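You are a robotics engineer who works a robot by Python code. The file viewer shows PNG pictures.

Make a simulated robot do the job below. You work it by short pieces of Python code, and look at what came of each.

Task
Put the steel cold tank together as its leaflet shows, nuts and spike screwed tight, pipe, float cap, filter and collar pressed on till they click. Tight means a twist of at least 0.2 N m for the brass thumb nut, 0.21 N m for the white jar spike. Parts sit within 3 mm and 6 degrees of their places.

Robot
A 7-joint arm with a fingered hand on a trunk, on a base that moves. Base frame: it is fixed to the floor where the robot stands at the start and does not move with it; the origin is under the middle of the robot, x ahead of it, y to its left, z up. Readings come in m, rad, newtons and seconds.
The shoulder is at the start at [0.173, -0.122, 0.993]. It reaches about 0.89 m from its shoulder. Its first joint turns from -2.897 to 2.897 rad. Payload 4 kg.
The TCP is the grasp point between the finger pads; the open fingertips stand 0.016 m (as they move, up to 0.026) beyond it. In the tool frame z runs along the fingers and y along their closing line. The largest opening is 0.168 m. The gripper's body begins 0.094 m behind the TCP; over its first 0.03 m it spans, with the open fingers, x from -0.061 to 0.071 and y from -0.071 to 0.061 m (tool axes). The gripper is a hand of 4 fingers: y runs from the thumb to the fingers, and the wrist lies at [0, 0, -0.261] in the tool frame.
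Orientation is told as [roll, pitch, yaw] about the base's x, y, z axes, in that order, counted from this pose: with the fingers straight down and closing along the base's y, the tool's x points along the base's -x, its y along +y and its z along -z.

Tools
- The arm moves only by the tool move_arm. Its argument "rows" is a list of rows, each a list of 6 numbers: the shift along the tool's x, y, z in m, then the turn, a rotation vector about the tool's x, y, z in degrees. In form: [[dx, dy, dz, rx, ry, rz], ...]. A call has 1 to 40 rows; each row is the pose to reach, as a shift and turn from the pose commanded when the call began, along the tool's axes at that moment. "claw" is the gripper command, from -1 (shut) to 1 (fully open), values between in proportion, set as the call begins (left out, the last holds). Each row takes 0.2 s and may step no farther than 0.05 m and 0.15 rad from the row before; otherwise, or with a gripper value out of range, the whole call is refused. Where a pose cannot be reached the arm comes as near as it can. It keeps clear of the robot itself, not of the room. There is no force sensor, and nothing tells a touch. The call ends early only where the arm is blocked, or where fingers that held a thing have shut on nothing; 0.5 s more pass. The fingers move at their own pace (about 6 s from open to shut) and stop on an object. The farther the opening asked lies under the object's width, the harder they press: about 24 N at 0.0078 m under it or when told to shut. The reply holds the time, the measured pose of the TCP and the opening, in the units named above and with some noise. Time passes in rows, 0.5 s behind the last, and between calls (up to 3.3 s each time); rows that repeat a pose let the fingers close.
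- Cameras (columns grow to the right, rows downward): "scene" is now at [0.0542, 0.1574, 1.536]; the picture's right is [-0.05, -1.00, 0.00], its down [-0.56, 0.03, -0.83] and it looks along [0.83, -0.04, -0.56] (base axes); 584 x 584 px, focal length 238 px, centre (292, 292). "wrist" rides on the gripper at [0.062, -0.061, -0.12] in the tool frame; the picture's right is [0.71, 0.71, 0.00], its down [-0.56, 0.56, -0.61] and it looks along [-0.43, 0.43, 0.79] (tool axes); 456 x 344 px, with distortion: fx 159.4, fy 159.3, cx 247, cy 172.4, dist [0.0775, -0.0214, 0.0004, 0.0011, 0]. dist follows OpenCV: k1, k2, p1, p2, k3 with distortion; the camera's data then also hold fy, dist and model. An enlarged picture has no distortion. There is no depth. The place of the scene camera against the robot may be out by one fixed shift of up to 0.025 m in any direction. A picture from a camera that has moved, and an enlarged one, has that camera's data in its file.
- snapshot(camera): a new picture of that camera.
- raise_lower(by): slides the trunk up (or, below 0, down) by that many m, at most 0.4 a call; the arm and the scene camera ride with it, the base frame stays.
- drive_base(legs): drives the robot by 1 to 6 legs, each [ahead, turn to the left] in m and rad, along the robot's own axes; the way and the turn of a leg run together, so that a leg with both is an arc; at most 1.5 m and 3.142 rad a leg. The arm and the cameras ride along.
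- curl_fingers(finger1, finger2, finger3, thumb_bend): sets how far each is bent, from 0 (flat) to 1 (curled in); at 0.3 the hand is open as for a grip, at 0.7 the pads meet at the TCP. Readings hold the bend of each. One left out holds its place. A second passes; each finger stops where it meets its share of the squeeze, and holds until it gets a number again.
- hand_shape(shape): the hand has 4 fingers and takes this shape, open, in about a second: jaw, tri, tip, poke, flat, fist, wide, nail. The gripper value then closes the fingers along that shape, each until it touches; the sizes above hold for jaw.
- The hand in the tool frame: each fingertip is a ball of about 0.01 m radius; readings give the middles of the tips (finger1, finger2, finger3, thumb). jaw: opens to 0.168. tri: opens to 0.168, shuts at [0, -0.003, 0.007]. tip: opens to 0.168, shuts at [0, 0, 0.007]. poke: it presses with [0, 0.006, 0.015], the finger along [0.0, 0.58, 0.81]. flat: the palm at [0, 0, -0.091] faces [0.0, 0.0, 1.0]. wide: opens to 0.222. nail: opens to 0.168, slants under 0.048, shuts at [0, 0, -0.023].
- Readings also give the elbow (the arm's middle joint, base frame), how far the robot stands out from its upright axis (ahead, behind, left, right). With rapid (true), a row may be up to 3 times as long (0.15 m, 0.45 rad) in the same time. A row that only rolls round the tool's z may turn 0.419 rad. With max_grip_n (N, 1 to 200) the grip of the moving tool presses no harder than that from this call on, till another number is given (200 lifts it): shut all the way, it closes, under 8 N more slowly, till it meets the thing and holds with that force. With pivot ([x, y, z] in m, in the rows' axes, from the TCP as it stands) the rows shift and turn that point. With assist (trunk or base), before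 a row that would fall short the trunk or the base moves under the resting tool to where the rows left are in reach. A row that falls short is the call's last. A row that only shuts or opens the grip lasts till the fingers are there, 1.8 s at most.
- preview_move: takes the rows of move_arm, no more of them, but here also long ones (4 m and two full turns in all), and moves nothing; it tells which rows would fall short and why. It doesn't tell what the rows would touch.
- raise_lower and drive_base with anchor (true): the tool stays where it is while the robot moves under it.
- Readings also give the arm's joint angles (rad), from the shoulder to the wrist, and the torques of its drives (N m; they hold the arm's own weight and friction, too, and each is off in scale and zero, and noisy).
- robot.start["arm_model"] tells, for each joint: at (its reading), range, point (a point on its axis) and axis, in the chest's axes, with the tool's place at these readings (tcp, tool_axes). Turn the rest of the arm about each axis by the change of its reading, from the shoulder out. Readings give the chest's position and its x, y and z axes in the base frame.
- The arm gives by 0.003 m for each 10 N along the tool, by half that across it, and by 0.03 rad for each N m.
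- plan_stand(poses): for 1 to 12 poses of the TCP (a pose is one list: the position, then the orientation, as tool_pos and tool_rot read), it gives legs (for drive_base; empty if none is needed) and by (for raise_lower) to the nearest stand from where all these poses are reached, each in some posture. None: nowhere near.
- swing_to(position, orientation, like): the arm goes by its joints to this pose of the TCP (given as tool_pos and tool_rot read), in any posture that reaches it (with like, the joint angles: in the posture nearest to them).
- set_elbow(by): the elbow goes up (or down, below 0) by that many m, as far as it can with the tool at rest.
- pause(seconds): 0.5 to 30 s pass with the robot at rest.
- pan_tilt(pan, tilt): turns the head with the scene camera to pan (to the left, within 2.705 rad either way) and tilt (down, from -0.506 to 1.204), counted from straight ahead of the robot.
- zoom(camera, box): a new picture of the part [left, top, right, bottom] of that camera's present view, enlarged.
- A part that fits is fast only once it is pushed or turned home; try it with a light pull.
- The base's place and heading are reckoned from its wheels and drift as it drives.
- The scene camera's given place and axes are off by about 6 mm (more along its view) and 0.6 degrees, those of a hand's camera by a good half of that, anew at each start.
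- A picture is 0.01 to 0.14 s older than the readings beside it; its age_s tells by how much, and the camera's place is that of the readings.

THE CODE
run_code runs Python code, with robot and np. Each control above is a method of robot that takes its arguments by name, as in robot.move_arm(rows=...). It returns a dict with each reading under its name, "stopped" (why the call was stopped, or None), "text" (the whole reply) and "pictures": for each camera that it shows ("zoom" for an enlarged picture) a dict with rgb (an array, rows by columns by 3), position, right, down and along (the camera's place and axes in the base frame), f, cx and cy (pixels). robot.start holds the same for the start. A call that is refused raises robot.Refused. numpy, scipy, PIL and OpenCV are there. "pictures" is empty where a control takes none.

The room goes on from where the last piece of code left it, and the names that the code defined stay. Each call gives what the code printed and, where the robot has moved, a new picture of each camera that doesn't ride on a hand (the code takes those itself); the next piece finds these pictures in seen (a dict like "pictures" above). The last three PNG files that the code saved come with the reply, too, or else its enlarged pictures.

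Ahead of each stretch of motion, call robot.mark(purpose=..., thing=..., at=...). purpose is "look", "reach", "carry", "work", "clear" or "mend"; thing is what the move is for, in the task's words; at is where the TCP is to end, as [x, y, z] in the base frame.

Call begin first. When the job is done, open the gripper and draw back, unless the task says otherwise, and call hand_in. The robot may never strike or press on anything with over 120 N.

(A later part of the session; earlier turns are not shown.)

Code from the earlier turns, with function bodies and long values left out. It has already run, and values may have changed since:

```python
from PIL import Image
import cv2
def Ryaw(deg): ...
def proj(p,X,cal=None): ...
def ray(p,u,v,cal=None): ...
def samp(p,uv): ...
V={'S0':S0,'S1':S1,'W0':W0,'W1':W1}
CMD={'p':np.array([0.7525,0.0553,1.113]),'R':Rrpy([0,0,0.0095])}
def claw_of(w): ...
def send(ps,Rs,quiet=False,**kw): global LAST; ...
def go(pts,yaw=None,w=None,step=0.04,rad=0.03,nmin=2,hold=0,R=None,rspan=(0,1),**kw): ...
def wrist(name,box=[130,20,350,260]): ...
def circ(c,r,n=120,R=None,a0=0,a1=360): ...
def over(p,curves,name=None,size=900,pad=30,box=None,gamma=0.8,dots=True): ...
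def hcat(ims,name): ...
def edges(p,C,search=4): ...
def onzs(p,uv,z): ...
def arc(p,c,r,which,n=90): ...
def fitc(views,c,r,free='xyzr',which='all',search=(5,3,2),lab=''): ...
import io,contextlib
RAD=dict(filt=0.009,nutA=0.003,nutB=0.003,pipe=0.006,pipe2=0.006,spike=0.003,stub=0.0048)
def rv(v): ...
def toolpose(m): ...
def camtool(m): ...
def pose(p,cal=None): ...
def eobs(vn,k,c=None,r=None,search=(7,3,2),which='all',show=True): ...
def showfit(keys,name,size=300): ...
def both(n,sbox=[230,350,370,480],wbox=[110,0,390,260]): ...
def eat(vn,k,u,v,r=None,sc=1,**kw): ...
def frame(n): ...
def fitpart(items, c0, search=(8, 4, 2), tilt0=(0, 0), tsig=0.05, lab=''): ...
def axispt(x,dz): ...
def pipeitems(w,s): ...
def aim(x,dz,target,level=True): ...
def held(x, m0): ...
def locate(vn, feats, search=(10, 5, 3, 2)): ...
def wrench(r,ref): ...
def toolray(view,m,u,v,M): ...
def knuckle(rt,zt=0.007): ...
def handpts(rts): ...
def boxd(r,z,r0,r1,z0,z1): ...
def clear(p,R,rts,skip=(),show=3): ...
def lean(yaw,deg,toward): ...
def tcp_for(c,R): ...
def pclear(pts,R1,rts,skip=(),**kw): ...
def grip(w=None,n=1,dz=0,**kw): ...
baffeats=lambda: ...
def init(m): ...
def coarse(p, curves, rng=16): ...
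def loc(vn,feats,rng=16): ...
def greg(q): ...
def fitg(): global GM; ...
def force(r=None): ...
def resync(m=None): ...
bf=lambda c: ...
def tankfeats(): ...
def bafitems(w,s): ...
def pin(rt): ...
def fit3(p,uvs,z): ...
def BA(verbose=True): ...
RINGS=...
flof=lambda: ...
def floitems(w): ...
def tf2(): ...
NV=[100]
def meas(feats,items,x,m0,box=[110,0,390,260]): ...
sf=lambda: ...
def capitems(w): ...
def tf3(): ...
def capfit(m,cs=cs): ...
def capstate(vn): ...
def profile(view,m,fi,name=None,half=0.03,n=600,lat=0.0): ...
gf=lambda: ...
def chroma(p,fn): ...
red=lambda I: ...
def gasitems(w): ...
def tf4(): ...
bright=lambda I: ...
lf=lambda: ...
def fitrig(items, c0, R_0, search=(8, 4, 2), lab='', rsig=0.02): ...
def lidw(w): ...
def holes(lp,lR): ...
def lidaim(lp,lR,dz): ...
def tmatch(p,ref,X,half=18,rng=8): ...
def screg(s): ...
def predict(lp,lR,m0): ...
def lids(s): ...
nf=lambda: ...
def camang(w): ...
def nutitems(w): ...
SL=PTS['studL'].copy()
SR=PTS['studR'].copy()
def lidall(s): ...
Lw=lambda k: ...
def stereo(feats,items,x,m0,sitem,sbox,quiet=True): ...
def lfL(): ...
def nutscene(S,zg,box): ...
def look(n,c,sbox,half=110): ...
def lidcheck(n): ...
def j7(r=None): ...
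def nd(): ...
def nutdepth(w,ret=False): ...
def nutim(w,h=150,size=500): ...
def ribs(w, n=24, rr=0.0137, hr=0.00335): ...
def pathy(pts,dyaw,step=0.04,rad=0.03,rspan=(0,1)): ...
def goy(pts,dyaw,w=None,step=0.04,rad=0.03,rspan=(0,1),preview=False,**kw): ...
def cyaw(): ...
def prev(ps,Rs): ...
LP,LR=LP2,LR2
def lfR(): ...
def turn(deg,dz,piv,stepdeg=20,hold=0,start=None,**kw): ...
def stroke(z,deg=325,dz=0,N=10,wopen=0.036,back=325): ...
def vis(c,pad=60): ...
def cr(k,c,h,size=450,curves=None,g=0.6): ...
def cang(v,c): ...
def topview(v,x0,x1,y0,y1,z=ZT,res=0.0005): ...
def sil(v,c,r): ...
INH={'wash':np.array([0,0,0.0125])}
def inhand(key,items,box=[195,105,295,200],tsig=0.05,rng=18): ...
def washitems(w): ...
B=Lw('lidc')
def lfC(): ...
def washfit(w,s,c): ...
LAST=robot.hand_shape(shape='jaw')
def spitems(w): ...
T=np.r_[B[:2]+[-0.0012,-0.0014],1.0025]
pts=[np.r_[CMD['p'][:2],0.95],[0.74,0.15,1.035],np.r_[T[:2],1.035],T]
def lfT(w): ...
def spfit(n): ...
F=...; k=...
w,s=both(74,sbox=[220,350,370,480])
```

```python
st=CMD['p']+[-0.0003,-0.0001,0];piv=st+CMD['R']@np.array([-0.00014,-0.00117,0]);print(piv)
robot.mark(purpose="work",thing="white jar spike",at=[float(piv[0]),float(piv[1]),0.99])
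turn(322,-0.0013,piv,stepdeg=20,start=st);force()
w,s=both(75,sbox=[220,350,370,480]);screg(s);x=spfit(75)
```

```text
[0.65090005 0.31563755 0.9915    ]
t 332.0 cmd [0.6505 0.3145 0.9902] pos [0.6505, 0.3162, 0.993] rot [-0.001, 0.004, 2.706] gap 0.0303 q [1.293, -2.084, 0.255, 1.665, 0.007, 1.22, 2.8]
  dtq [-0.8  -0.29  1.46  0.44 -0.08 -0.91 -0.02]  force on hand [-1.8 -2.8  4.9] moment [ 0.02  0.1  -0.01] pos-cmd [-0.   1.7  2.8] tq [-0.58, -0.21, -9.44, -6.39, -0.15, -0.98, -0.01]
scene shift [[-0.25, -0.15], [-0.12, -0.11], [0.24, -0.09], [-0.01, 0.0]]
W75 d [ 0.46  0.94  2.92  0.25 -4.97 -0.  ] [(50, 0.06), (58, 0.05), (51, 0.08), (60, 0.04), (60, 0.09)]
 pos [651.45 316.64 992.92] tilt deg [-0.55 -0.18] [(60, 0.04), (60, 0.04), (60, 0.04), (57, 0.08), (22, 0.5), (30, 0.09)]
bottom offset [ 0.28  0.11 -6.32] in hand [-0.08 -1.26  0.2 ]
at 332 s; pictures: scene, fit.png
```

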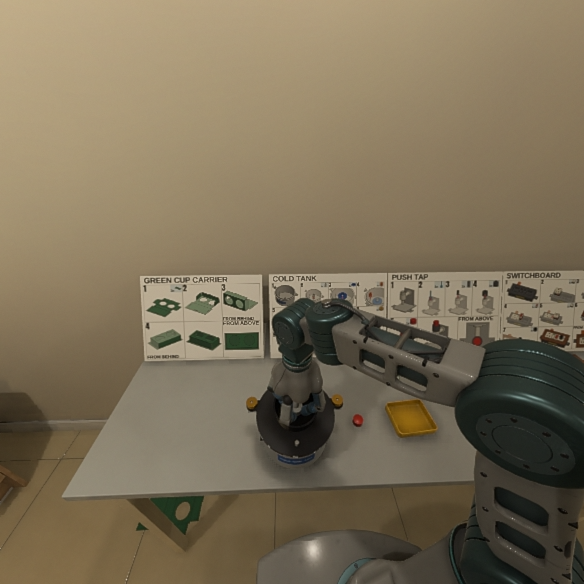

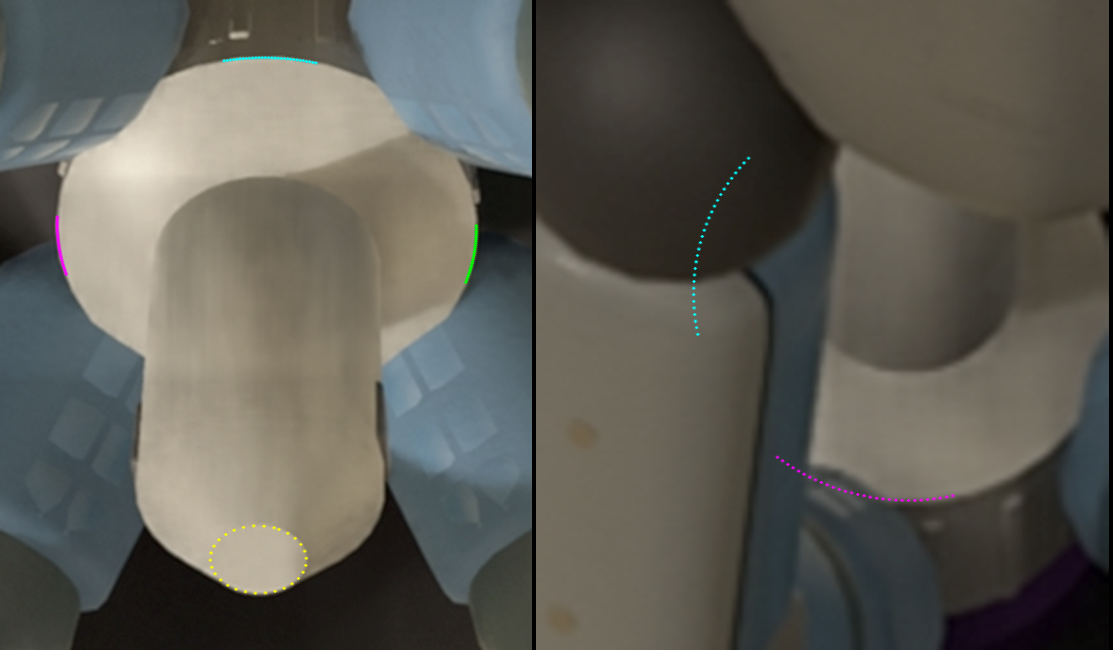

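```python
def back(deg,z1,bump):
    n=int(np.ceil(deg/23))+1;t=np.arange(n)+.5;v=np.minimum(1,np.minimum(t,n-t));u=np.cumsum(v)/v.sum();p0=CMD['p'].copy()
    zs=np.interp(u,[0,0.15,0.85,1],[p0[2],p0[2]+bump,p0[2]+bump,z1])
    return send([np.r_[p0[:2],z] for z in zs],[CMD['R']@rv([0,0,-np.radians(deg*x_)]) for x_ in u],quiet=True)
def spz(n):
    w,s=both(n,sbox=[250,350,346,480]);screg(s);init(w);loc('W%d'%n,lfT(w));t,R=toolpose(w);c=np.r_[B[:2],t[2]-0.001]
    it=spitems(w)
    with contextlib.redirect_stdout(io.StringIO()): sh=coarse(w,[arc(w,c+[0,0,dz],r,wh,30) for _,dz,r,wh in it],14)
    o,d=ray(w,*(proj(w,c)+sh));k=np.dot(B[:2]-o[:2],d[:2])/np.dot(d[:2],d[:2]);c=o+d*k
    x=fitpart(it,c,search=(5,3,2),tsig=0.02);o,_=pose(w);d=x[:3]-o;k=np.dot(B[:2]-o[:2],d[:2])/np.dot(d[:2],d[:2]);z=(o+d*k)[2]
    print('edge z on axis %.2f, gap to washer %.2f, tcp'%(z*1000,(z-0.0155-0.9725)*1000),t.round(4));return z
send([np.r_[piv[:2],0.9945]],[CMD['R']],claw=claw_of(0.037));print(LAST['fingertips'])
try:
    back(324,0.9928,0.005)
except robot.Refused as e: print(e)
force();z=spz(76)
```

```text
t 332.7 cmd [0.6509 0.3156 0.9945] pos [0.6514, 0.3183, 0.9955] rot [0.001, 0.003, 2.708] gap 0.0351 q [1.286, -2.079, 0.255, 1.656, 0.005, 1.229, 2.801]
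[[0.0249, -0.0002, 0.0062], [-0.0001, 0.0264, 0.0071], [-0.0264, 0.0002, 0.0079], [-0.0008, -0.0258, 0.0065]]
row 2 steps farther than a row can; nothing moved
  dtq [-0.58  0.12 -0.31 -0.76 -0.12 -0.14  0.03]  force on hand [-0.6 -1.4 -1.4] moment [ 0.09 -0.23  0.03] pos-cmd [0.5 2.7 1. ] tq [-0.36, 0.2, -11.22, -7.6, -0.19, -0.21, 0.04]
scene shift [[0.12, -0.13], [-0.04, -0.24], [-0.3, -0.04]]
W76 d [ 1.    1.5   0.55  0.   -3.57 -0.  ] [(50, 0.05), (54, 0.06), (44, 0.05), (60, 0.03), (60, 0.08)]
 pos [651.67 316.68 993.37] tilt deg [-0.2 -0.1] [(60, 0.0), (60, 0.04), (60, 0.0), (57, 0.04)]
edge z on axis 992.86, gap to washer 4.86, tcp [0.6519 0.3171 0.995 ]
at 333 s; pictures: scene, fit.png
```

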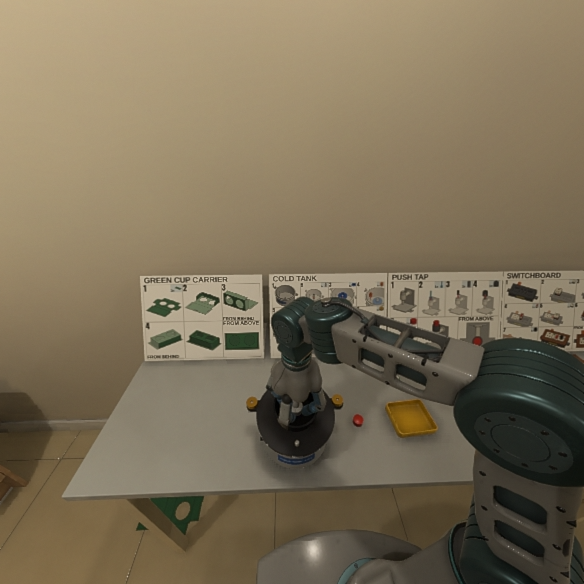

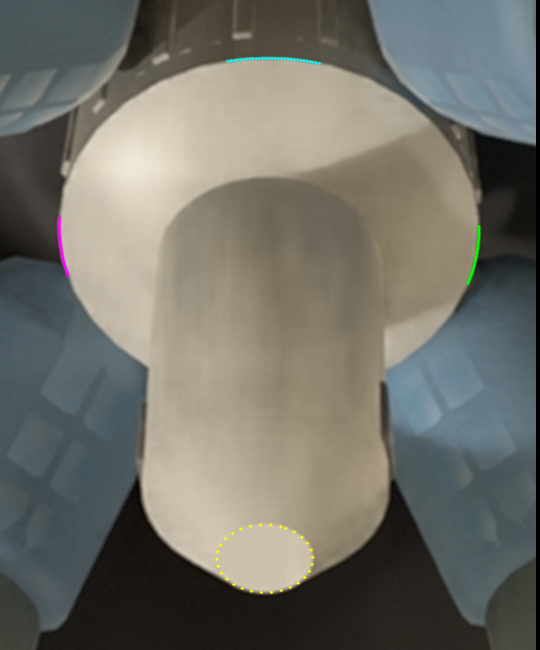

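```python
piv=piv+[-0.0003,-0.0003,0]
def back(deg,z1,bump):
    n=int(np.ceil((deg-16)/23));a=np.r_[8,8+(deg-16)*np.arange(1,n+1)/n,deg];zs=[CMD['p'][2]+bump]*(n+1)+[z1]
    return send([np.r_[piv[:2],z] for z in zs],[CMD['R']@rv([0,0,-np.radians(x_)]) for x_ in a],quiet=True)
back(324,0.9932,0.006);force();print(LAST['fingertips'],LAST['joint angles'])
z=spz(77)
if z<0.9935 and not LAST['stopped']:
    grip(None,1,0,max_grip_n=10,quiet=True)
    turn(325,-0.0017,piv,stepdeg=22);force()
    z=spz(78)
```

```text
dtq [ 0.36  0.39  0.27 -0.37 -0.06  0.07  0.02]  force on hand [-0.6  0.1 -0.4] moment [-0.1  -0.32  0.02] pos-cmd [-0.4  2.2  0.2] tq [0.58, 0.47, -7.66, -7.11, -0.14, 0.0, 0.03]
[[0.0277, -0.0007, 0.0059], [-0.0001, 0.028, 0.0065], [-0.0274, -0.001, 0.007], [0.0005, -0.0284, 0.0056]] [0.853, -1.71, 0.003, 1.972, -0.002, 1.166, -2.78]
scene shift [[-0.33, -0.53], [-0.19, -0.35], [0.14, -0.5]]
W77 d [-0.35  1.99  0.63  0.83 -1.98 -0.  ] [(49, 0.05), (54, 0.05), (54, 0.05), (60, 0.04), (58, 0.09)]
 pos [651.67 316.49 993.37] tilt deg [-0.18  0.04] [(60, 0.04), (60, 0.0), (60, 0.04), (56, 0.04)]
edge z on axis 992.87, gap to washer 4.87, tcp [0.6503 0.3173 0.9938]
t 341.6 cmd [0.6506 0.3153 0.9915] pos [0.6502, 0.317, 0.9908] rot [0.003, -0.003, 2.686] gap 0.0293 q [1.325, -2.105, 0.279, 1.635, -0.007, 1.23, 2.822]
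  dtq [-0.18  1.02 -0.97 -2.17  0.61 -0.62  0.03]  force on hand [-4.8 -1.1 -3.3] moment [ 0.51 -0.12  0.04] pos-cmd [-0.4  1.7 -0.7] tq [0.04, 1.1, -12.13, -9.0, 0.53, -0.69, 0.04]
scene shift [[-0.24, -0.68], [0.08, -0.46], [-0.3, -0.18]]
W78 d [0.33 1.4  0.18 0.11 0.41 0.  ] [(52, 0.07), (49, 0.05), (49, 0.04), (60, 0.04), (60, 0.09)]
 pos [651.68 316.68 991.58] tilt deg [-0.24 -0.03] [(60, 0.0), (60, 0.03), (60, 0.03), (54, 0.05)]
edge z on axis 991.07, gap to washer 3.07, tcp [0.6509 0.3167 0.9917]
at 342 s; pictures: scene, fit.png
```

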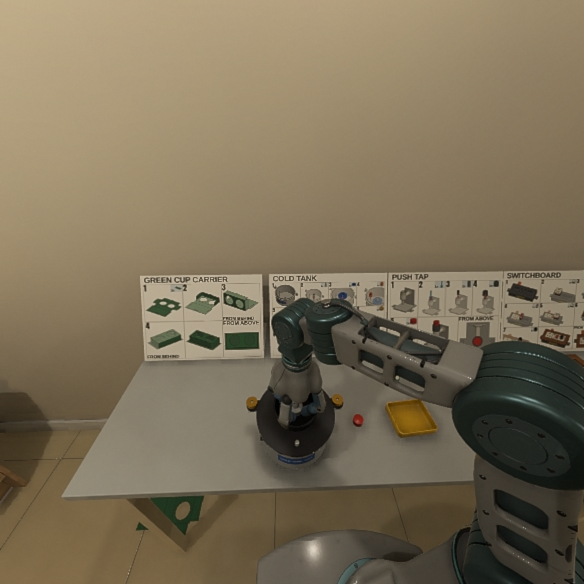

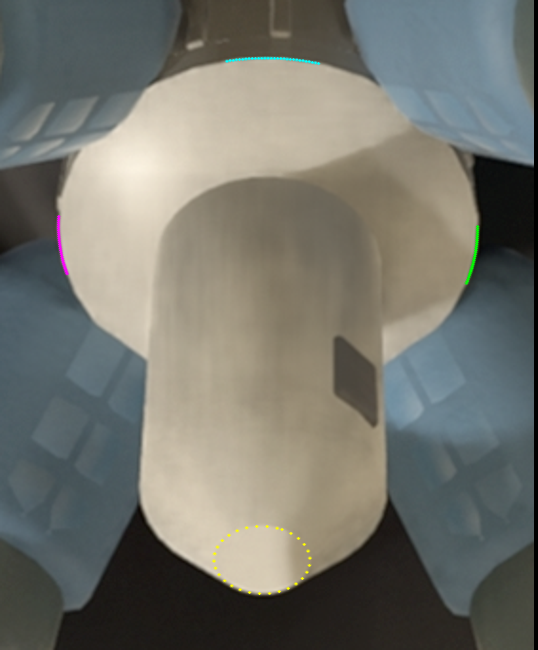

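```python
piv=piv+[0,-0.0003,0]
send([np.r_[piv[:2],0.9935]],[CMD['R']],claw=claw_of(0.037),quiet=True)
back(326,0.9922,0.006);force();print()
if not LAST['stopped']:
    grip(None,1,0,max_grip_n=10,quiet=True)
    turn(326,-0.002,piv,stepdeg=22);force()
    z=spz(79)
```

```text
dtq [ 0.11 -0.12 -0.07 -0.16  0.15 -0.19  0.02]  force on hand [-0.5 -0.1  0.2] moment [0.03 0.14 0.03] pos-cmd [ 0.2  0.9 -0.4] tq [0.33, -0.04, -8.3, -6.88, 0.07, -0.26, 0.03]

t 350.8 cmd [0.6506 0.315  0.9902] pos [0.6505, 0.3166, 0.9901] rot [-0.003, 0.0, 2.689] gap 0.0306 q [1.299, -2.087, 0.26, 1.665, -0.002, 1.215, 2.822]
  dtq [-0.68  0.01 -1.4  -1.28  0.02 -0.28 -0.03]  force on hand [-1.  -1.3 -3.5] moment [ 0.19  0.   -0.02] pos-cmd [-0.1  1.6 -0.1] tq [-0.46, 0.09, -12.34, -8.1, -0.06, -0.35, -0.02]
scene shift [[0.15, 0.07], [-0.0, -0.16], [-0.27, 0.12]]
W79 d [ 0.81  1.58 -0.04  1.99 -3.51 -0.  ] [(50, 0.05), (55, 0.05), (57, 0.05), (60, 0.04), (60, 0.09)]
 pos [651.67 316.7  989.76] tilt deg [-0.22  0.  ] [(60, 0.04), (60, 0.04), (60, 0.02), (56, 0.04)]
edge z on axis 989.25, gap to washer 1.25, tcp [0.6514 0.3166 0.9902]
at 351 s; pictures: scene, fit.png
```

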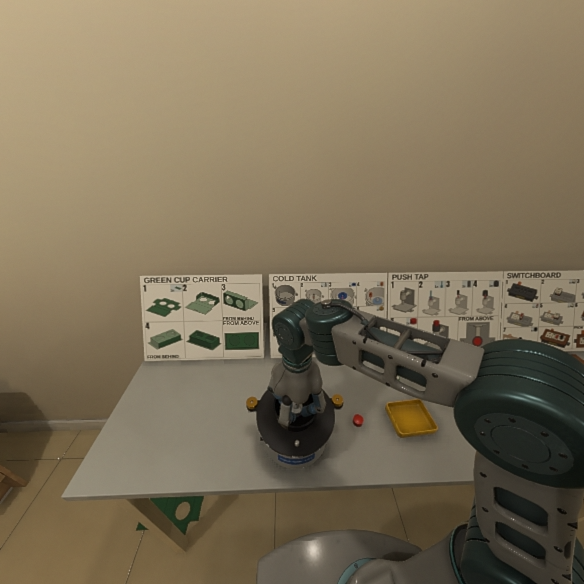

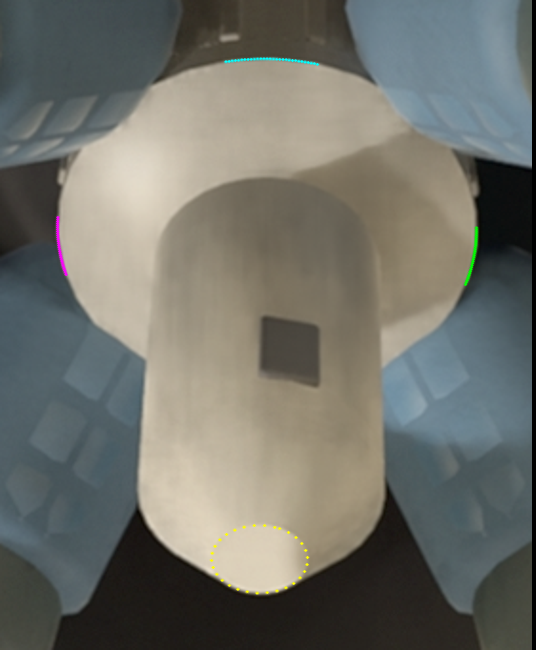

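```python
send([np.r_[piv[:2],0.9925]],[CMD['R']],claw=claw_of(0.036),quiet=True)
back(326,0.9912,0.007);force();print()
if not LAST['stopped']:
    grip(None,1,0,max_grip_n=18,quiet=True)
    turn(135,-0.001,piv,stepdeg=22);force();tot=135;print(tot,'j7',j7())
    while j7()<0.12 and tot<300 and not LAST['stopped']:
        turn(30,-0.00017,piv,stepdeg=30,quiet=True);tot+=30;force();print(tot,'j7',j7())
    z=spz(80)
```

```text
dtq [-0.39  0.93  0.56 -0.27  0.14  0.03 -0.03]  force on hand [-2.1 -0.5  0.2] moment [ 0.27 -0.38 -0.03] pos-cmd [-1.5  0.8  0.5] tq [-0.17, 1.01, -8.11, -7.02, 0.06, -0.04, -0.02]

t 358.4 cmd [0.6506 0.315  0.9902] pos [0.6504, 0.3166, 0.991] rot [-0.003, -0.002, -0.257] gap 0.0356 q [1.044, -1.881, 0.12, 1.845, 0.007, 1.176, -0.473]
  dtq [ 0.14  0.43 -0.7  -1.02  0.21  0.06  0.15]  force on hand [-0.8 -0.1 -3. ] moment [ 0.13 -0.17  0.15] pos-cmd [-0.2  1.6  0.8] tq [0.36, 0.51, -10.01, -7.78, 0.14, -0.01, 0.16]
135 j7 0.15399230057680555
scene shift [[-0.24, -0.35], [-0.05, -0.14], [-0.41, 0.21]]
W80 d [ 1.06  2.16  0.71 -1.28 -0.33 -0.  ] [(55, 0.03), (53, 0.05), (52, 0.06), (60, 0.04), (60, 0.08)]
 pos [651.   316.36 988.99] tilt deg [0.23 0.04] [(60, 0.04), (60, 0.04), (60, 0.0), (56, 0.04)]
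edge z on axis 988.45, gap to washer 0.45, tcp [0.6517 0.3172 0.9909]
at 358 s; pictures: scene, fit.png
```

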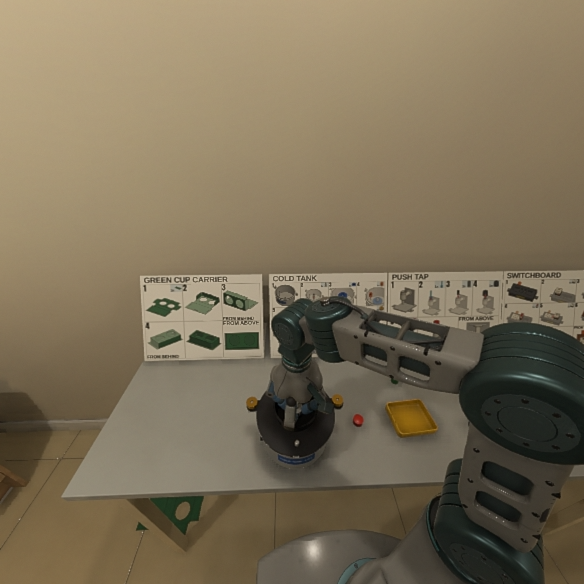

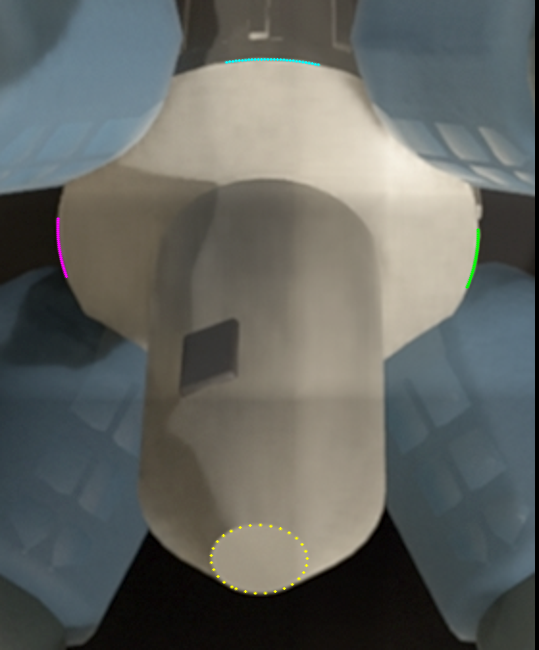

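```python
wa=V['W80']
turn(18,0,piv,stepdeg=9,claw=-1,max_grip_n=200);force();print('j7',j7())
if j7()<0.30:
    turn(15,0,piv,stepdeg=15);force();print('j7',j7())
z=spz(81)
```

```text
t 359.5 cmd [0.6506 0.315  0.9902] pos [0.6504, 0.3167, 0.9908] rot [-0.003, -0.003, -0.559] gap 0.0357 q [1.047, -1.887, 0.124, 1.84, 0.01, 1.18, -0.171]
  dtq [ 0.25  0.8  -1.03 -1.33  0.4   0.    0.46]  force on hand [-0.8 -0.6 -3.8] moment [ 0.08 -0.24  0.46] pos-cmd [-0.2  1.7  0.6] tq [0.47, 0.88, -10.38, -8.09, 0.33, -0.07, 0.47]
j7 0.46399008673903513
scene shift [[-0.45, -0.42], [-0.26, -0.32], [-0.59, 0.07]]
W81 d [ 1.17  2.22  0.54 -3.33  0.02  0.  ] [(51, 0.05), (54, 0.04), (56, 0.05), (60, 0.04), (60, 0.04)]
 pos [650.97 316.48 988.98] tilt deg [ 0.18 -0.01] [(60, 0.02), (60, 0.01), (60, 0.04), (53, 0.06)]
edge z on axis 988.47, gap to washer 0.47, tcp [0.6518 0.3173 0.9907]
at 359 s; pictures: scene, fit.png
```

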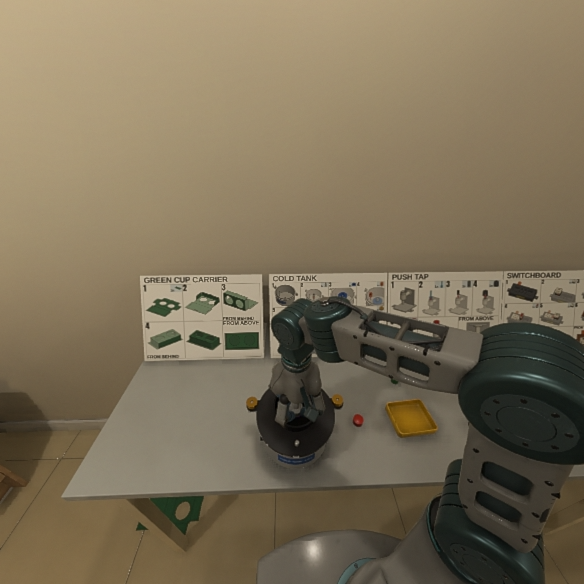

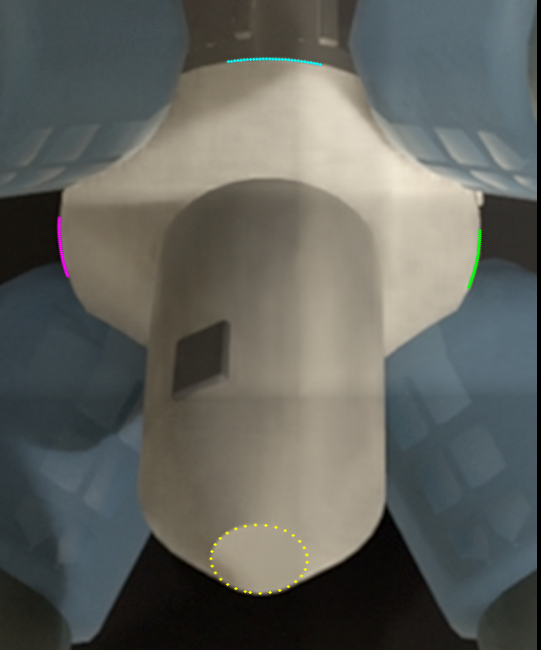

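```python
def ribphase(w):
    t=toolpose(w)[0];c=t+[0,0,-0.004]
    with contextlib.redirect_stdout(io.StringIO()):
        sh=coarse(w,[circ(c,0.00335,40)],20);o,d=ray(w,*(proj(w,c)+sh));c=o+d*np.dot(c-o,d);h=fitc([w],c,0.00335,'xyr',search=(3,2))
    k=h[3]/0.00335;a=cang(w,h[:3]);ang=np.arange(a-30,a+30,0.25);rs=np.arange(0.0128,0.0160,0.00004)*k
    A,Rr=np.meshgrid(np.radians(ang),rs[::-1]);P=h[:3]+np.c_[(Rr*np.cos(A)).ravel(),(Rr*np.sin(A)).ravel(),0*A.ravel()]
    im=samp(w,proj(w,P)).reshape(A.shape+(3,));im=(255*(im/im.max())**0.6).astype(np.uint8);im=cv2.resize(im,None,fx=4,fy=1.6,interpolation=cv2.INTER_CUBIC)
    for g in range(int(np.ceil((a-30)/6))*6,int(a+30),6):
        x_=int((g-(a-30))*16);cv2.line(im,(x_,110),(x_,128),(0,0,255),1);cv2.putText(im,str(g%360),(x_+2,124),0,0.45,(0,0,255))
    return im
ks=['W124','W125','W126','W127','W128','W129','W130','W131']
for k in ks: print(k,V[k]['read']['time'],np.degrees(V[k]['read']['tool_rot'][2]).round(1))
Image.fromarray(np.vstack([ribphase(V[k])[:,:956] for k in ks])).save('a.png')
```

```text
W124 216.3 100.0
W125 220.3 137.0
W126 229.9 136.7
W127 240.1 136.9
W128 250.2 136.9
W129 260.8 -148.0
W130 261.5 -148.0
W131 263.2 -169.5
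at 359 s; pictures: a.png
```

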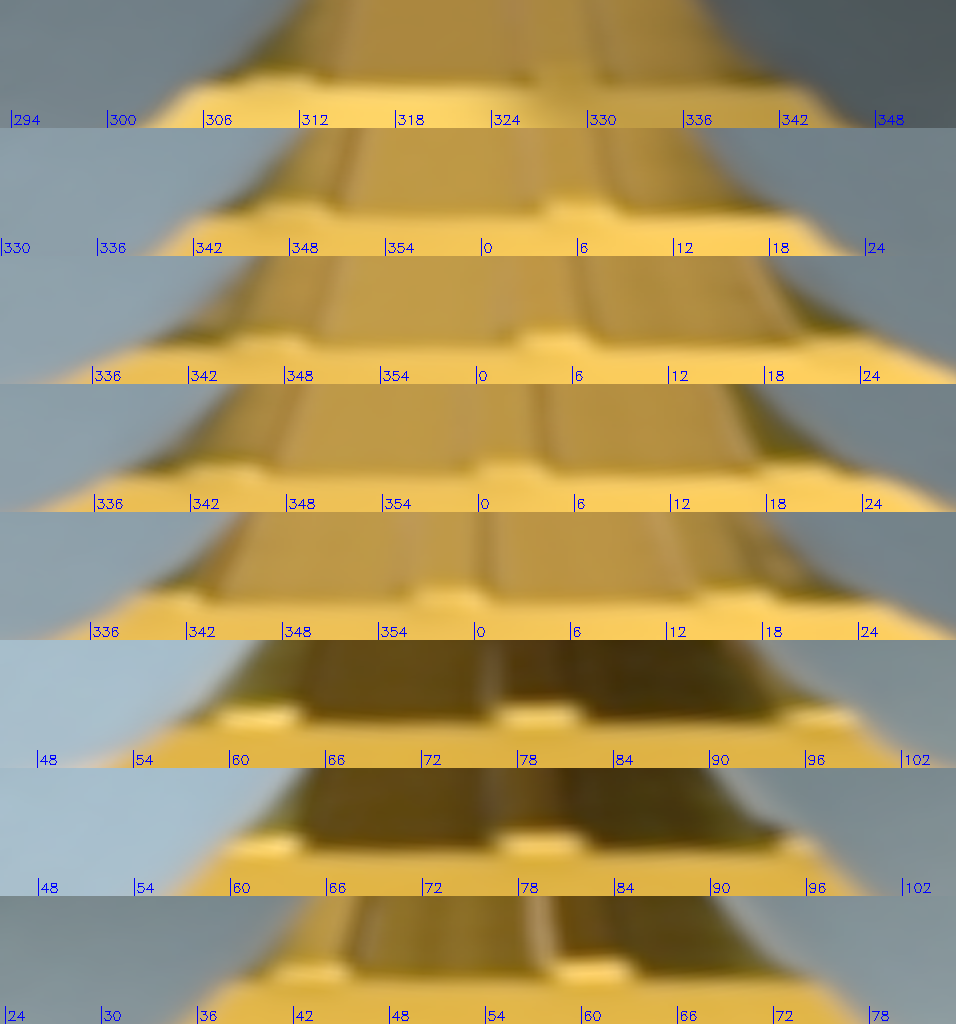

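```python
robot.mark(purpose="clear",thing="white jar spike",at=[0.651,0.316,1.05])
grip(0.036,1,0.002)
robot.mark(purpose="reach",thing="brass thumb nut (left)",at=[0.6732,0.4236,0.9855])
RINGS['spike']=(B[:2].copy(),0,0.0085,0.98,1.0225);RINGS['spbase']=(B[:2].copy(),0,0.0163,0.97,0.9885)
RINGS['nutL']=(SL[:2].copy(),0,0.014,0.9676,0.9813);RINGS['nutR']=(SR[:2].copy(),0,0.014,0.9676,0.9813)
T=np.r_[SL[:2]+[-0.0006,-0.0012],1.002]
pts=[np.r_[CMD['p'][:2],1.052],np.r_[T[:2],1.052],T]
pclear(pts,Ryaw(-45),0.0275,skip=('spbase','cup','cuplow'),rad=0.025)
go(pts,yaw=-45,rad=0.025,step=0.035,rspan=(0.3,0.9),w=0.038);force();print()
INH['nut']=np.array([0,0,0.021])
def nutit(w):
    a=camang(w);return [(w,0,0.0033,'all')]+[(w,0,0.0137,(a+k0,a+k1)) for k0,k1 in((-15,15),(110,250))]
x,w=inhand('nut',nutit,rng=25,tsig=0.005);print(CMD['R']@INH['nut']*1000)
```

```text
t 360.2 cmd [0.6506 0.315  0.9922] pos [0.6503, 0.317, 0.9927] rot [-0.002, -0.002, -0.571] gap 0.0357 q [1.045, -1.885, 0.12, 1.834, 0.009, 1.189, -0.161]
min clearance (('spike', 8.8), 0) of 20
t 362.4 cmd [0.6726 0.4224 1.002 ] pos [0.6722, 0.4231, 1.0038] rot [0.002, -0.001, -0.785] gap 0.0378 q [0.833, -1.819, 0.351, 1.489, 0.003, 1.3, 0.208]
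  dtq [ 0.43 -0.1  -0.04  0.2  -0.12 -0.02 -0.01]  force on hand [0.5 0.7 0.4] moment [-0.3  -0.02 -0.01] pos-cmd [-0.4  0.7  1.8] tq [0.65, -0.02, -12.06, -6.73, -0.19, -0.1, 0.0]

t 362.4 in hand [-0.33 -0.95 23.54] deg [ 0.49 -0.07] [(58, 0.05), (50, 0.02), (60, 0.09)]
[ -0.43438038  -0.90289596 -23.53557341]
at 362 s; pictures: scene, fit.png
```

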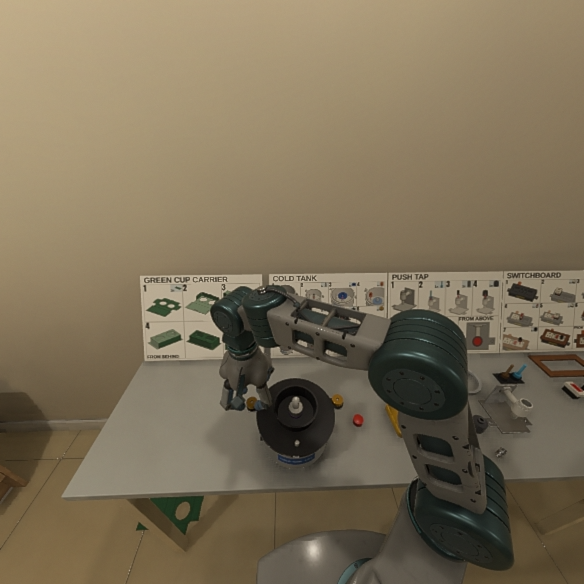

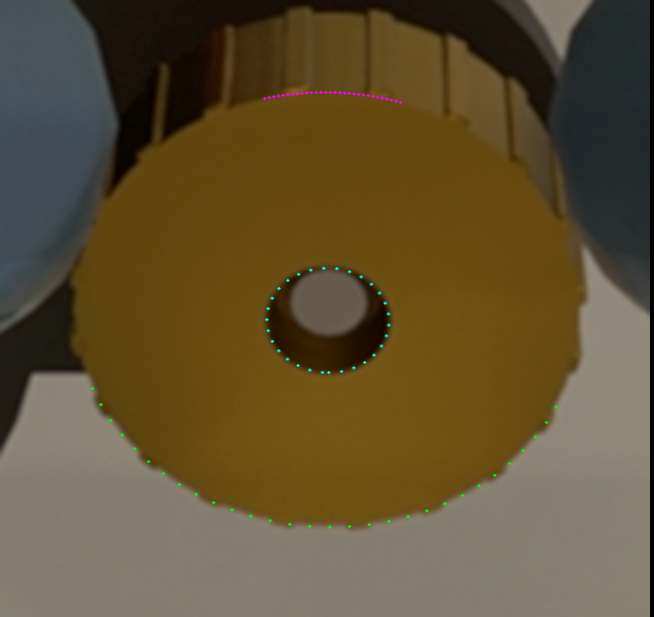

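```python
go(CMD['p']+[-0.0005,-0.0006,-0.0185],step=0.01);force();print()
robot.mark(purpose="work",thing="brass thumb nut (left)",at=[0.6732,0.4236,0.9855])
grip(None,1,0,max_grip_n=200);force();print()
i=nd();wa=V['W%d'%NV[0]];piv=CMD['p'].copy()
turn(11,0,piv,stepdeg=11);force();print('j7',j7())
i=nd();wb=V['W%d'%NV[0]]
Image.fromarray(np.vstack([ribphase(v)[:,:956] for v in (V['W120'],V['W121'],wa,wb)])).save('a.png')
```

```text
t 363.2 cmd [0.6721 0.4218 0.9835] pos [0.672, 0.4227, 0.9861] rot [0.002, -0.001, -0.785] gap 0.0378 q [0.846, -1.831, 0.368, 1.529, 0.003, 1.243, 0.208]
  dtq [ 0.04  0.45 -0.   -0.22 -0.12  0.04 -0.04]  force on hand [-0.5  0.  -0.4] moment [-0.07 -0.27 -0.04] pos-cmd [-0.1  0.9  2.6] tq [0.26, 0.53, -12.14, -7.08, -0.19, -0.04, -0.03]

t 364.5 cmd [0.6721 0.4218 0.9835] pos [0.6723, 0.4226, 0.9858] rot [0.005, 0.001, -0.784] gap 0.0231 q [0.848, -1.831, 0.368, 1.529, 0.003, 1.241, 0.204]
  dtq [-0.08 -0.18 -0.42 -0.44 -0.15 -0.04  0.09]  force on hand [ 0.7 -0.5 -1.1] moment [-0.13 -0.13  0.09] pos-cmd [0.2 0.8 2.3] tq [0.14, -0.1, -12.56, -7.3, -0.22, -0.12, 0.1]

stud tip below nut top: 1.55 mm lo hi 0.02 0.69 r 3.27
t 365.3 cmd [0.6721 0.4218 0.9835] pos [0.6719, 0.4228, 0.9858] rot [0.002, -0.001, -0.973] gap 0.0234 q [0.846, -1.833, 0.367, 1.531, 0.007, 1.239, 0.391]
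  dtq [-1.02 -0.09 -1.01 -1.49  0.06 -0.5   0.19]  force on hand [-0.7 -3.1 -2.6] moment [ 0.26 -0.06  0.2 ] pos-cmd [-0.2  1.   2.3] tq [-0.8, -0.01, -13.14, -8.35, -0.01, -0.58, 0.2]
j7 0.19399786488165568
stud tip below nut top: 1.60 mm lo hi 0.03 0.69 r 3.27
at 365 s; pictures: scene, a.png
```

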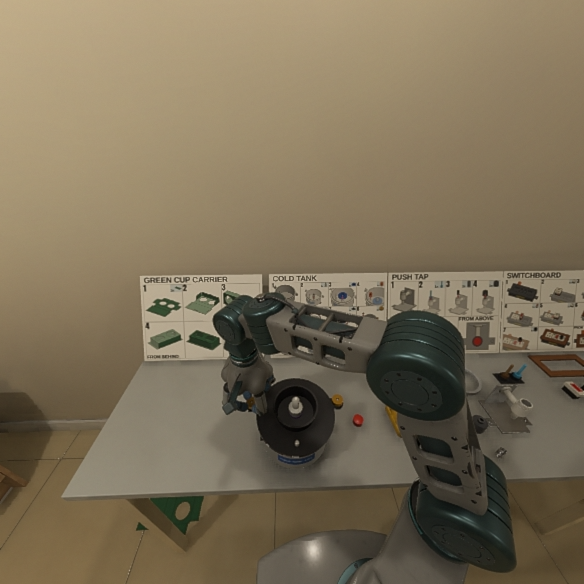

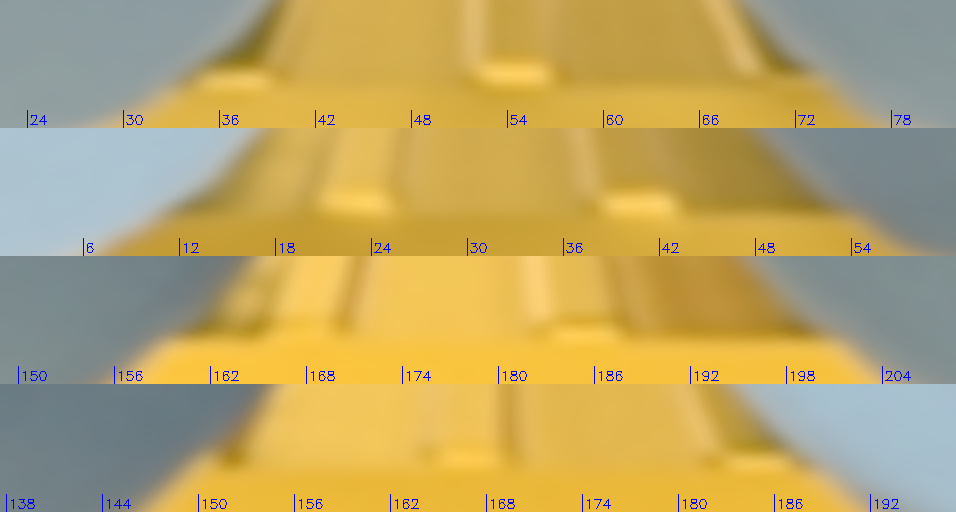

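```python
turn(10,0,piv,stepdeg=10,start=CMD['p']+[0,-0.0002,-0.001]);force();print('j7',j7(),LAST['fingertips'])
i=nd();wc=V['W%d'%NV[0]]
Image.fromarray(np.vstack([ribphase(v)[:,:956] for v in (wb,wc)]+[np.hstack([nutim(V['W121'],size=478),nutim(wc,size=478)])[:,:956]])).save('a.png')
```

```text
t 366.0 cmd [0.6721 0.4216 0.9825] pos [0.6723, 0.4231, 0.9853] rot [0.003, 0.002, -1.147] gap 0.0235 q [0.846, -1.829, 0.37, 1.531, -0.002, 1.239, 0.572]
  dtq [-0.58 -0.65  0.79  0.08 -0.08 -0.64  0.22]  force on hand [ 0.4 -2.6  2.7] moment [-0.12  0.07  0.22] pos-cmd [0.2 1.5 2.8] tq [-0.36, -0.57, -11.36, -6.78, -0.15, -0.72, 0.23]
j7 0.22399445400555573 [[0.02, 0.0004, 0.0063], [0.0004, 0.019, 0.0065], [-0.0191, -0.0001, 0.0063], [0.0, -0.0195, 0.0063]]
stud tip below nut top: 1.55 mm lo hi 0.02 0.69 r 3.27
at 366 s; pictures: scene, a.png
```

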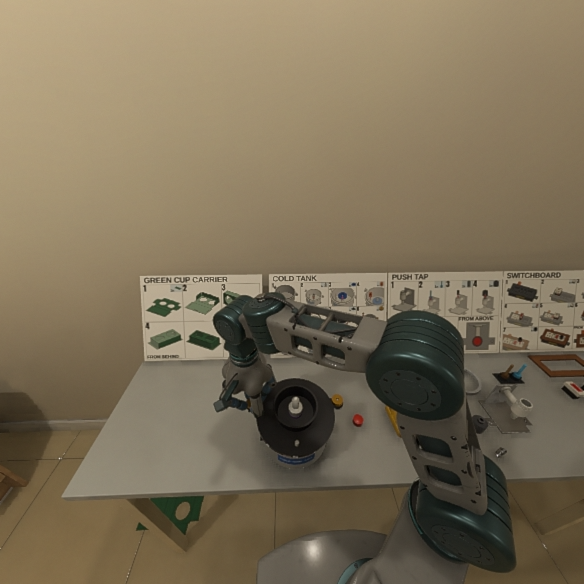

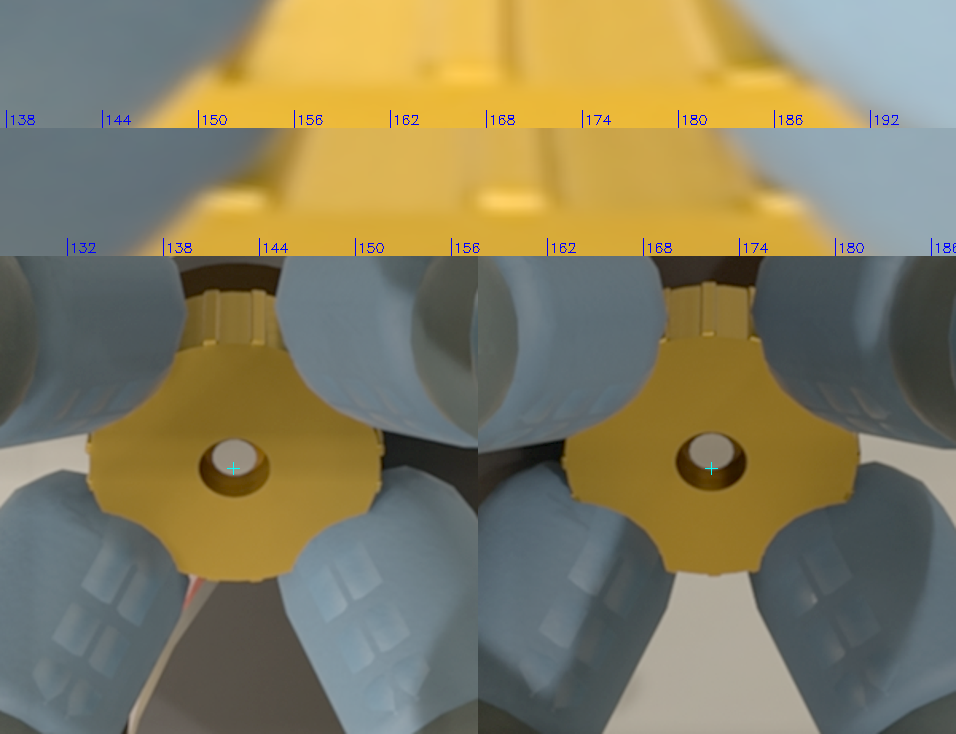

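```python
vs=[wc]
turn(18,0,piv,stepdeg=18,start=CMD['p']+[0,-0.0002,0.0005]);force();print('j7',j7())
i=nd();vs.append(V['W%d'%NV[0]])
if j7()<0.38:
    turn(14,0,piv,stepdeg=14);force();print('j7',j7())
    i=nd();vs.append(V['W%d'%NV[0]])
Image.fromarray(np.vstack([ribphase(v)[:,:956] for v in vs])).save('a.png')
```

```text
t 367.3 cmd [0.672  0.4214 0.983 ] pos [0.6722, 0.423, 0.9851] rot [0.006, 0.002, -1.456] gap 0.0242 q [0.888, -1.871, 0.391, 1.496, 0.009, 1.25, 0.871]
  dtq [ 0.5   0.07  1.16  0.58  0.34 -0.27  0.33]  force on hand [-0.3 -0.4  3.2] moment [-0.09  0.11  0.34] pos-cmd [0.2 1.6 2.1] tq [0.72, 0.15, -11.23, -6.3, 0.27, -0.35, 0.34]
j7 0.3339981905840828
stud tip below nut top: 1.60 mm lo hi 0.03 0.71 r 3.27
t 368.1 cmd [0.6719 0.4214 0.983 ] pos [0.6721, 0.4231, 0.985] rot [0.001, 0.003, -1.697] gap 0.0242 q [0.887, -1.868, 0.393, 1.494, 0.003, 1.25, 1.114]
  dtq [ 0.22  0.01  1.18  0.84  0.33 -0.13  0.46]  force on hand [ 0.6 -0.6  3.2] moment [-0.06  0.08  0.46] pos-cmd [0.2 1.7 2. ] tq [0.44, 0.09, -11.23, -6.04, 0.26, -0.21, 0.47]
j7 0.46399650986332674
stud tip below nut top: 1.60 mm lo hi 0.04 0.70 r 3.27
at 368 s; pictures: scene, a.png
```

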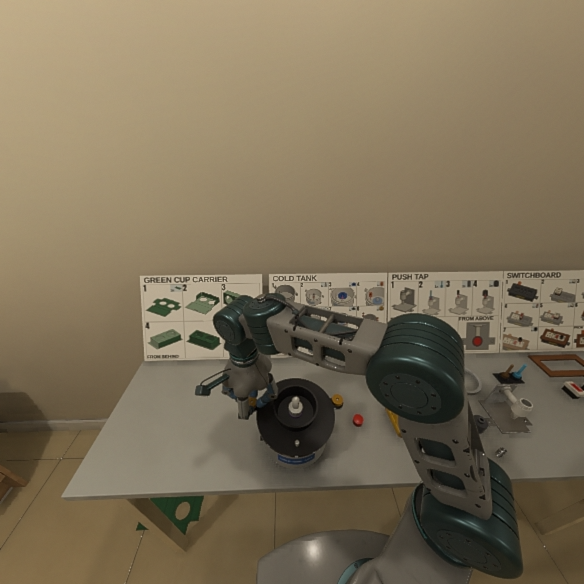

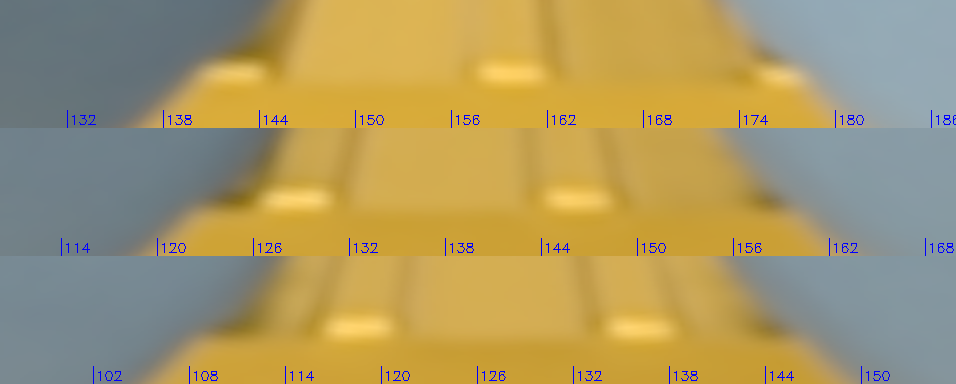

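```python
robot.mark(purpose="clear",thing="brass thumb nut (left)",at=[0.673,0.423,1.05])
grip(0.036,1,0.0015)
robot.mark(purpose="reach",thing="white jar spike",at=[float(B[0]),float(B[1]),0.992])
T=np.array([0.6503,0.3146,1.005])
pts=[np.r_[CMD['p'][:2],1.052],np.r_[T[:2],1.052],T]
pclear(pts,Ryaw(-53),0.027,skip=('spbase','nutL'),rad=0.025,rspan=(0.15,0.7))
go(pts,yaw=-53,rad=0.025,step=0.035,rspan=(0.15,0.7));force();print()
w,s=both(82,sbox=[250,350,346,480]);screg(s);init(w);loc('W82',lfT(w));print((toolpose(w)[0]-B)*1000)
```

```text
t 368.8 cmd [0.6719 0.4214 0.9845] pos [0.6717, 0.4234, 0.9861] rot [0.002, 0.001, -1.704] gap 0.0295 q [0.885, -1.866, 0.393, 1.492, 0.0, 1.255, 1.124]
min clearance (('cup', 2.6), 0) of 20
t 371.9 cmd [0.6503 0.3146 1.005 ] pos [0.6496, 0.3182, 1.0043] rot [0.001, -0.002, -0.925] gap 0.0362 q [1.04, -1.88, 0.103, 1.813, 0.003, 1.223, 0.199]
  dtq [ 0.37  0.08  0.14  0.11 -0.1  -0.04 -0.03]  force on hand [0.1 0.4 0.6] moment [-0.23 -0.06 -0.03] pos-cmd [-0.7  3.6 -0.7] tq [0.59, 0.16, -9.05, -6.73, -0.17, -0.12, -0.02]

scene shift [[0.22, -0.03], [0.09, -0.12], [-0.14, -0.23]]
W82 d [ 0.78  2.6   0.18 -0.26 -0.51  0.  ] [(60, 0.03), (55, 0.05), (51, 0.06), (60, 0.03), (60, 0.08)]
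[-0.24350633  0.61515846 21.4421062 ]
at 372 s; pictures: scene, 3334_zoom.png, 3335_zoom.png, 3336_zoom.png
```

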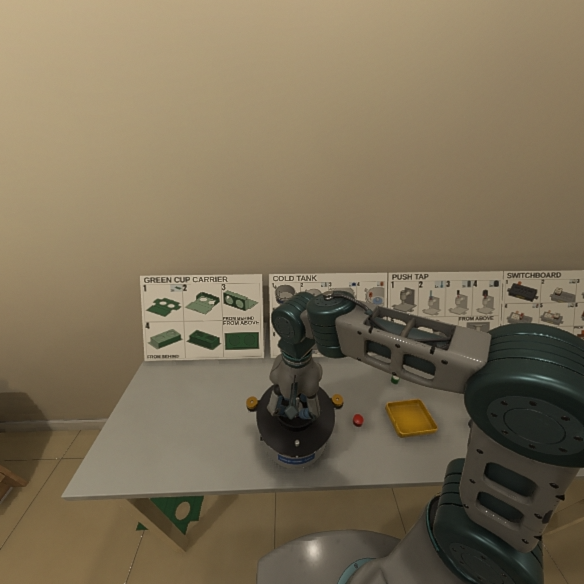

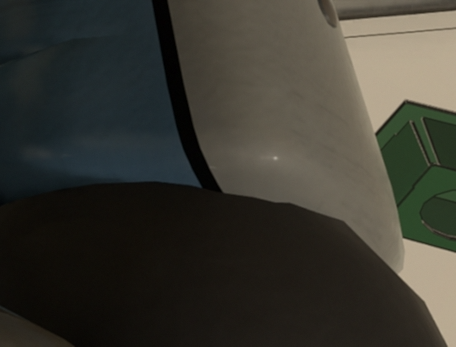

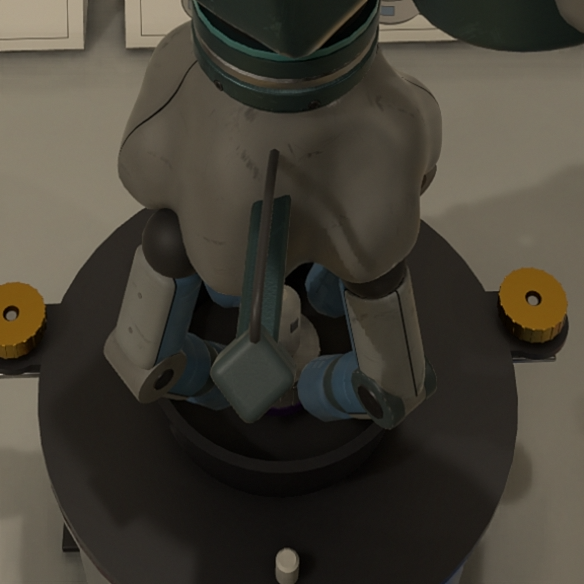

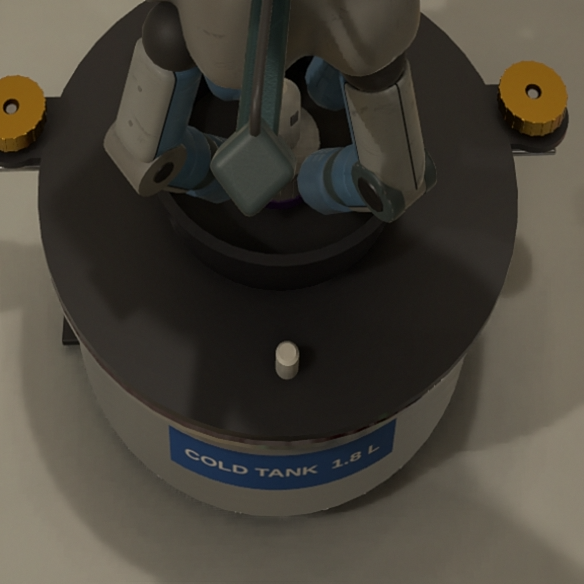

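```python
def spunwrap(w):
    a=camang(w);ang=np.arange(a-60,a+60,0.125);zs=np.arange(1.012,0.998,-0.0001);A,Z=np.meshgrid(np.radians(ang),zs)
    P=np.c_[B[0]+0.0084*np.cos(A).ravel(),B[1]+0.0084*np.sin(A).ravel(),Z.ravel()]
    im=samp(w,proj(w,P)).reshape(A.shape+(3,));im=np.ascontiguousarray((255*(im/im.max())**0.6).astype(np.uint8))
    for g in range(int(np.ceil((a-60)/10))*10,int(a+60),10):
        x_=int((g-(a-60))*8);cv2.line(im,(x_,120),(x_,140),(0,0,255),1);cv2.putText(im,str(g%360),(x_+2,136),0,0.45,(0,0,255))
    return im[:,:956]
def wl(n):
    w=wrist('W%d'%n,[110,0,390,260]);init(w);loc('W%d'%n,lfT(w));return w
go(CMD['p']+[0.0002,-0.0004,-0.0138],step=0.008);force();print()
robot.mark(purpose="work",thing="white jar spike",at=[float(B[0]),float(B[1]),0.992])
grip(None,1,0,max_grip_n=200);force();print()
vs=[V['W80'],V['W81'],wl(83)]
turn(14,0,CMD['p'].copy(),stepdeg=14);force();print('j7',j7());vs.append(wl(84))
if j7()<0.45:
    turn(8,0,CMD['p'].copy(),stepdeg=14);force();print('j7',j7());vs.append(wl(85))
Image.fromarray(np.vstack([spunwrap(v) for v in vs])).save('a.png')
```

```text
t 372.6 cmd [0.6505 0.3142 0.9912] pos [0.6498, 0.3183, 0.9915] rot [0.0, -0.002, -0.925] gap 0.0364 q [1.122, -1.946, 0.161, 1.791, 0.003, 1.19, 0.185]
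  dtq [ 0.16  0.26 -0.18  0.26 -0.11 -0.03  0.04]  force on hand [0.5 0.4 0.2] moment [-0.28 -0.05  0.04] pos-cmd [-0.7  4.1  0.3] tq [0.38, 0.34, -9.97, -6.52, -0.18, -0.1, 0.05]

t 374.2 cmd [0.6505 0.3142 0.9912] pos [0.6504, 0.3181, 0.9914] rot [0.003, 0.0, -0.93] gap 0.0296 q [1.124, -1.948, 0.161, 1.792, 0.003, 1.185, 0.188]
  dtq [-0.12  0.13 -0.79 -0.83 -0.06  0.14 -0.11]  force on hand [-0.3  0.1 -2.9] moment [ 0.09 -0.13 -0.11] pos-cmd [-0.1  3.9  0.2] tq [0.1, 0.21, -10.59, -7.61, -0.13, 0.06, -0.1]

W83 d [ 0.74  2.5   0.09  0.13 -0.9  -0.  ] [(55, 0.05), (54, 0.04), (55, 0.04), (60, 0.04), (60, 0.08)]
t 375.0 cmd [0.6505 0.3142 0.9912] pos [0.6504, 0.3182, 0.9916] rot [0.002, 0.001, -1.153] gap 0.0298 q [1.131, -1.953, 0.162, 1.791, 0.002, 1.185, 0.41]
  dtq [ 1.33  1.2  -1.8  -1.36  0.85  0.42  0.68]  force on hand [-0.3  1.8 -6. ] moment [ 0.05 -0.11  0.68] pos-cmd [-0.1  4.   0.4] tq [1.55, 1.28, -11.61, -8.14, 0.78, 0.34, 0.69]
j7 0.6839966851411109
W84 d [ 0.77  2.5   0.22  0.34 -1.2  -0.  ] [(54, 0.06), (52, 0.04), (54, 0.05), (60, 0.04), (60, 0.08)]
at 375 s; pictures: scene, a.png
```

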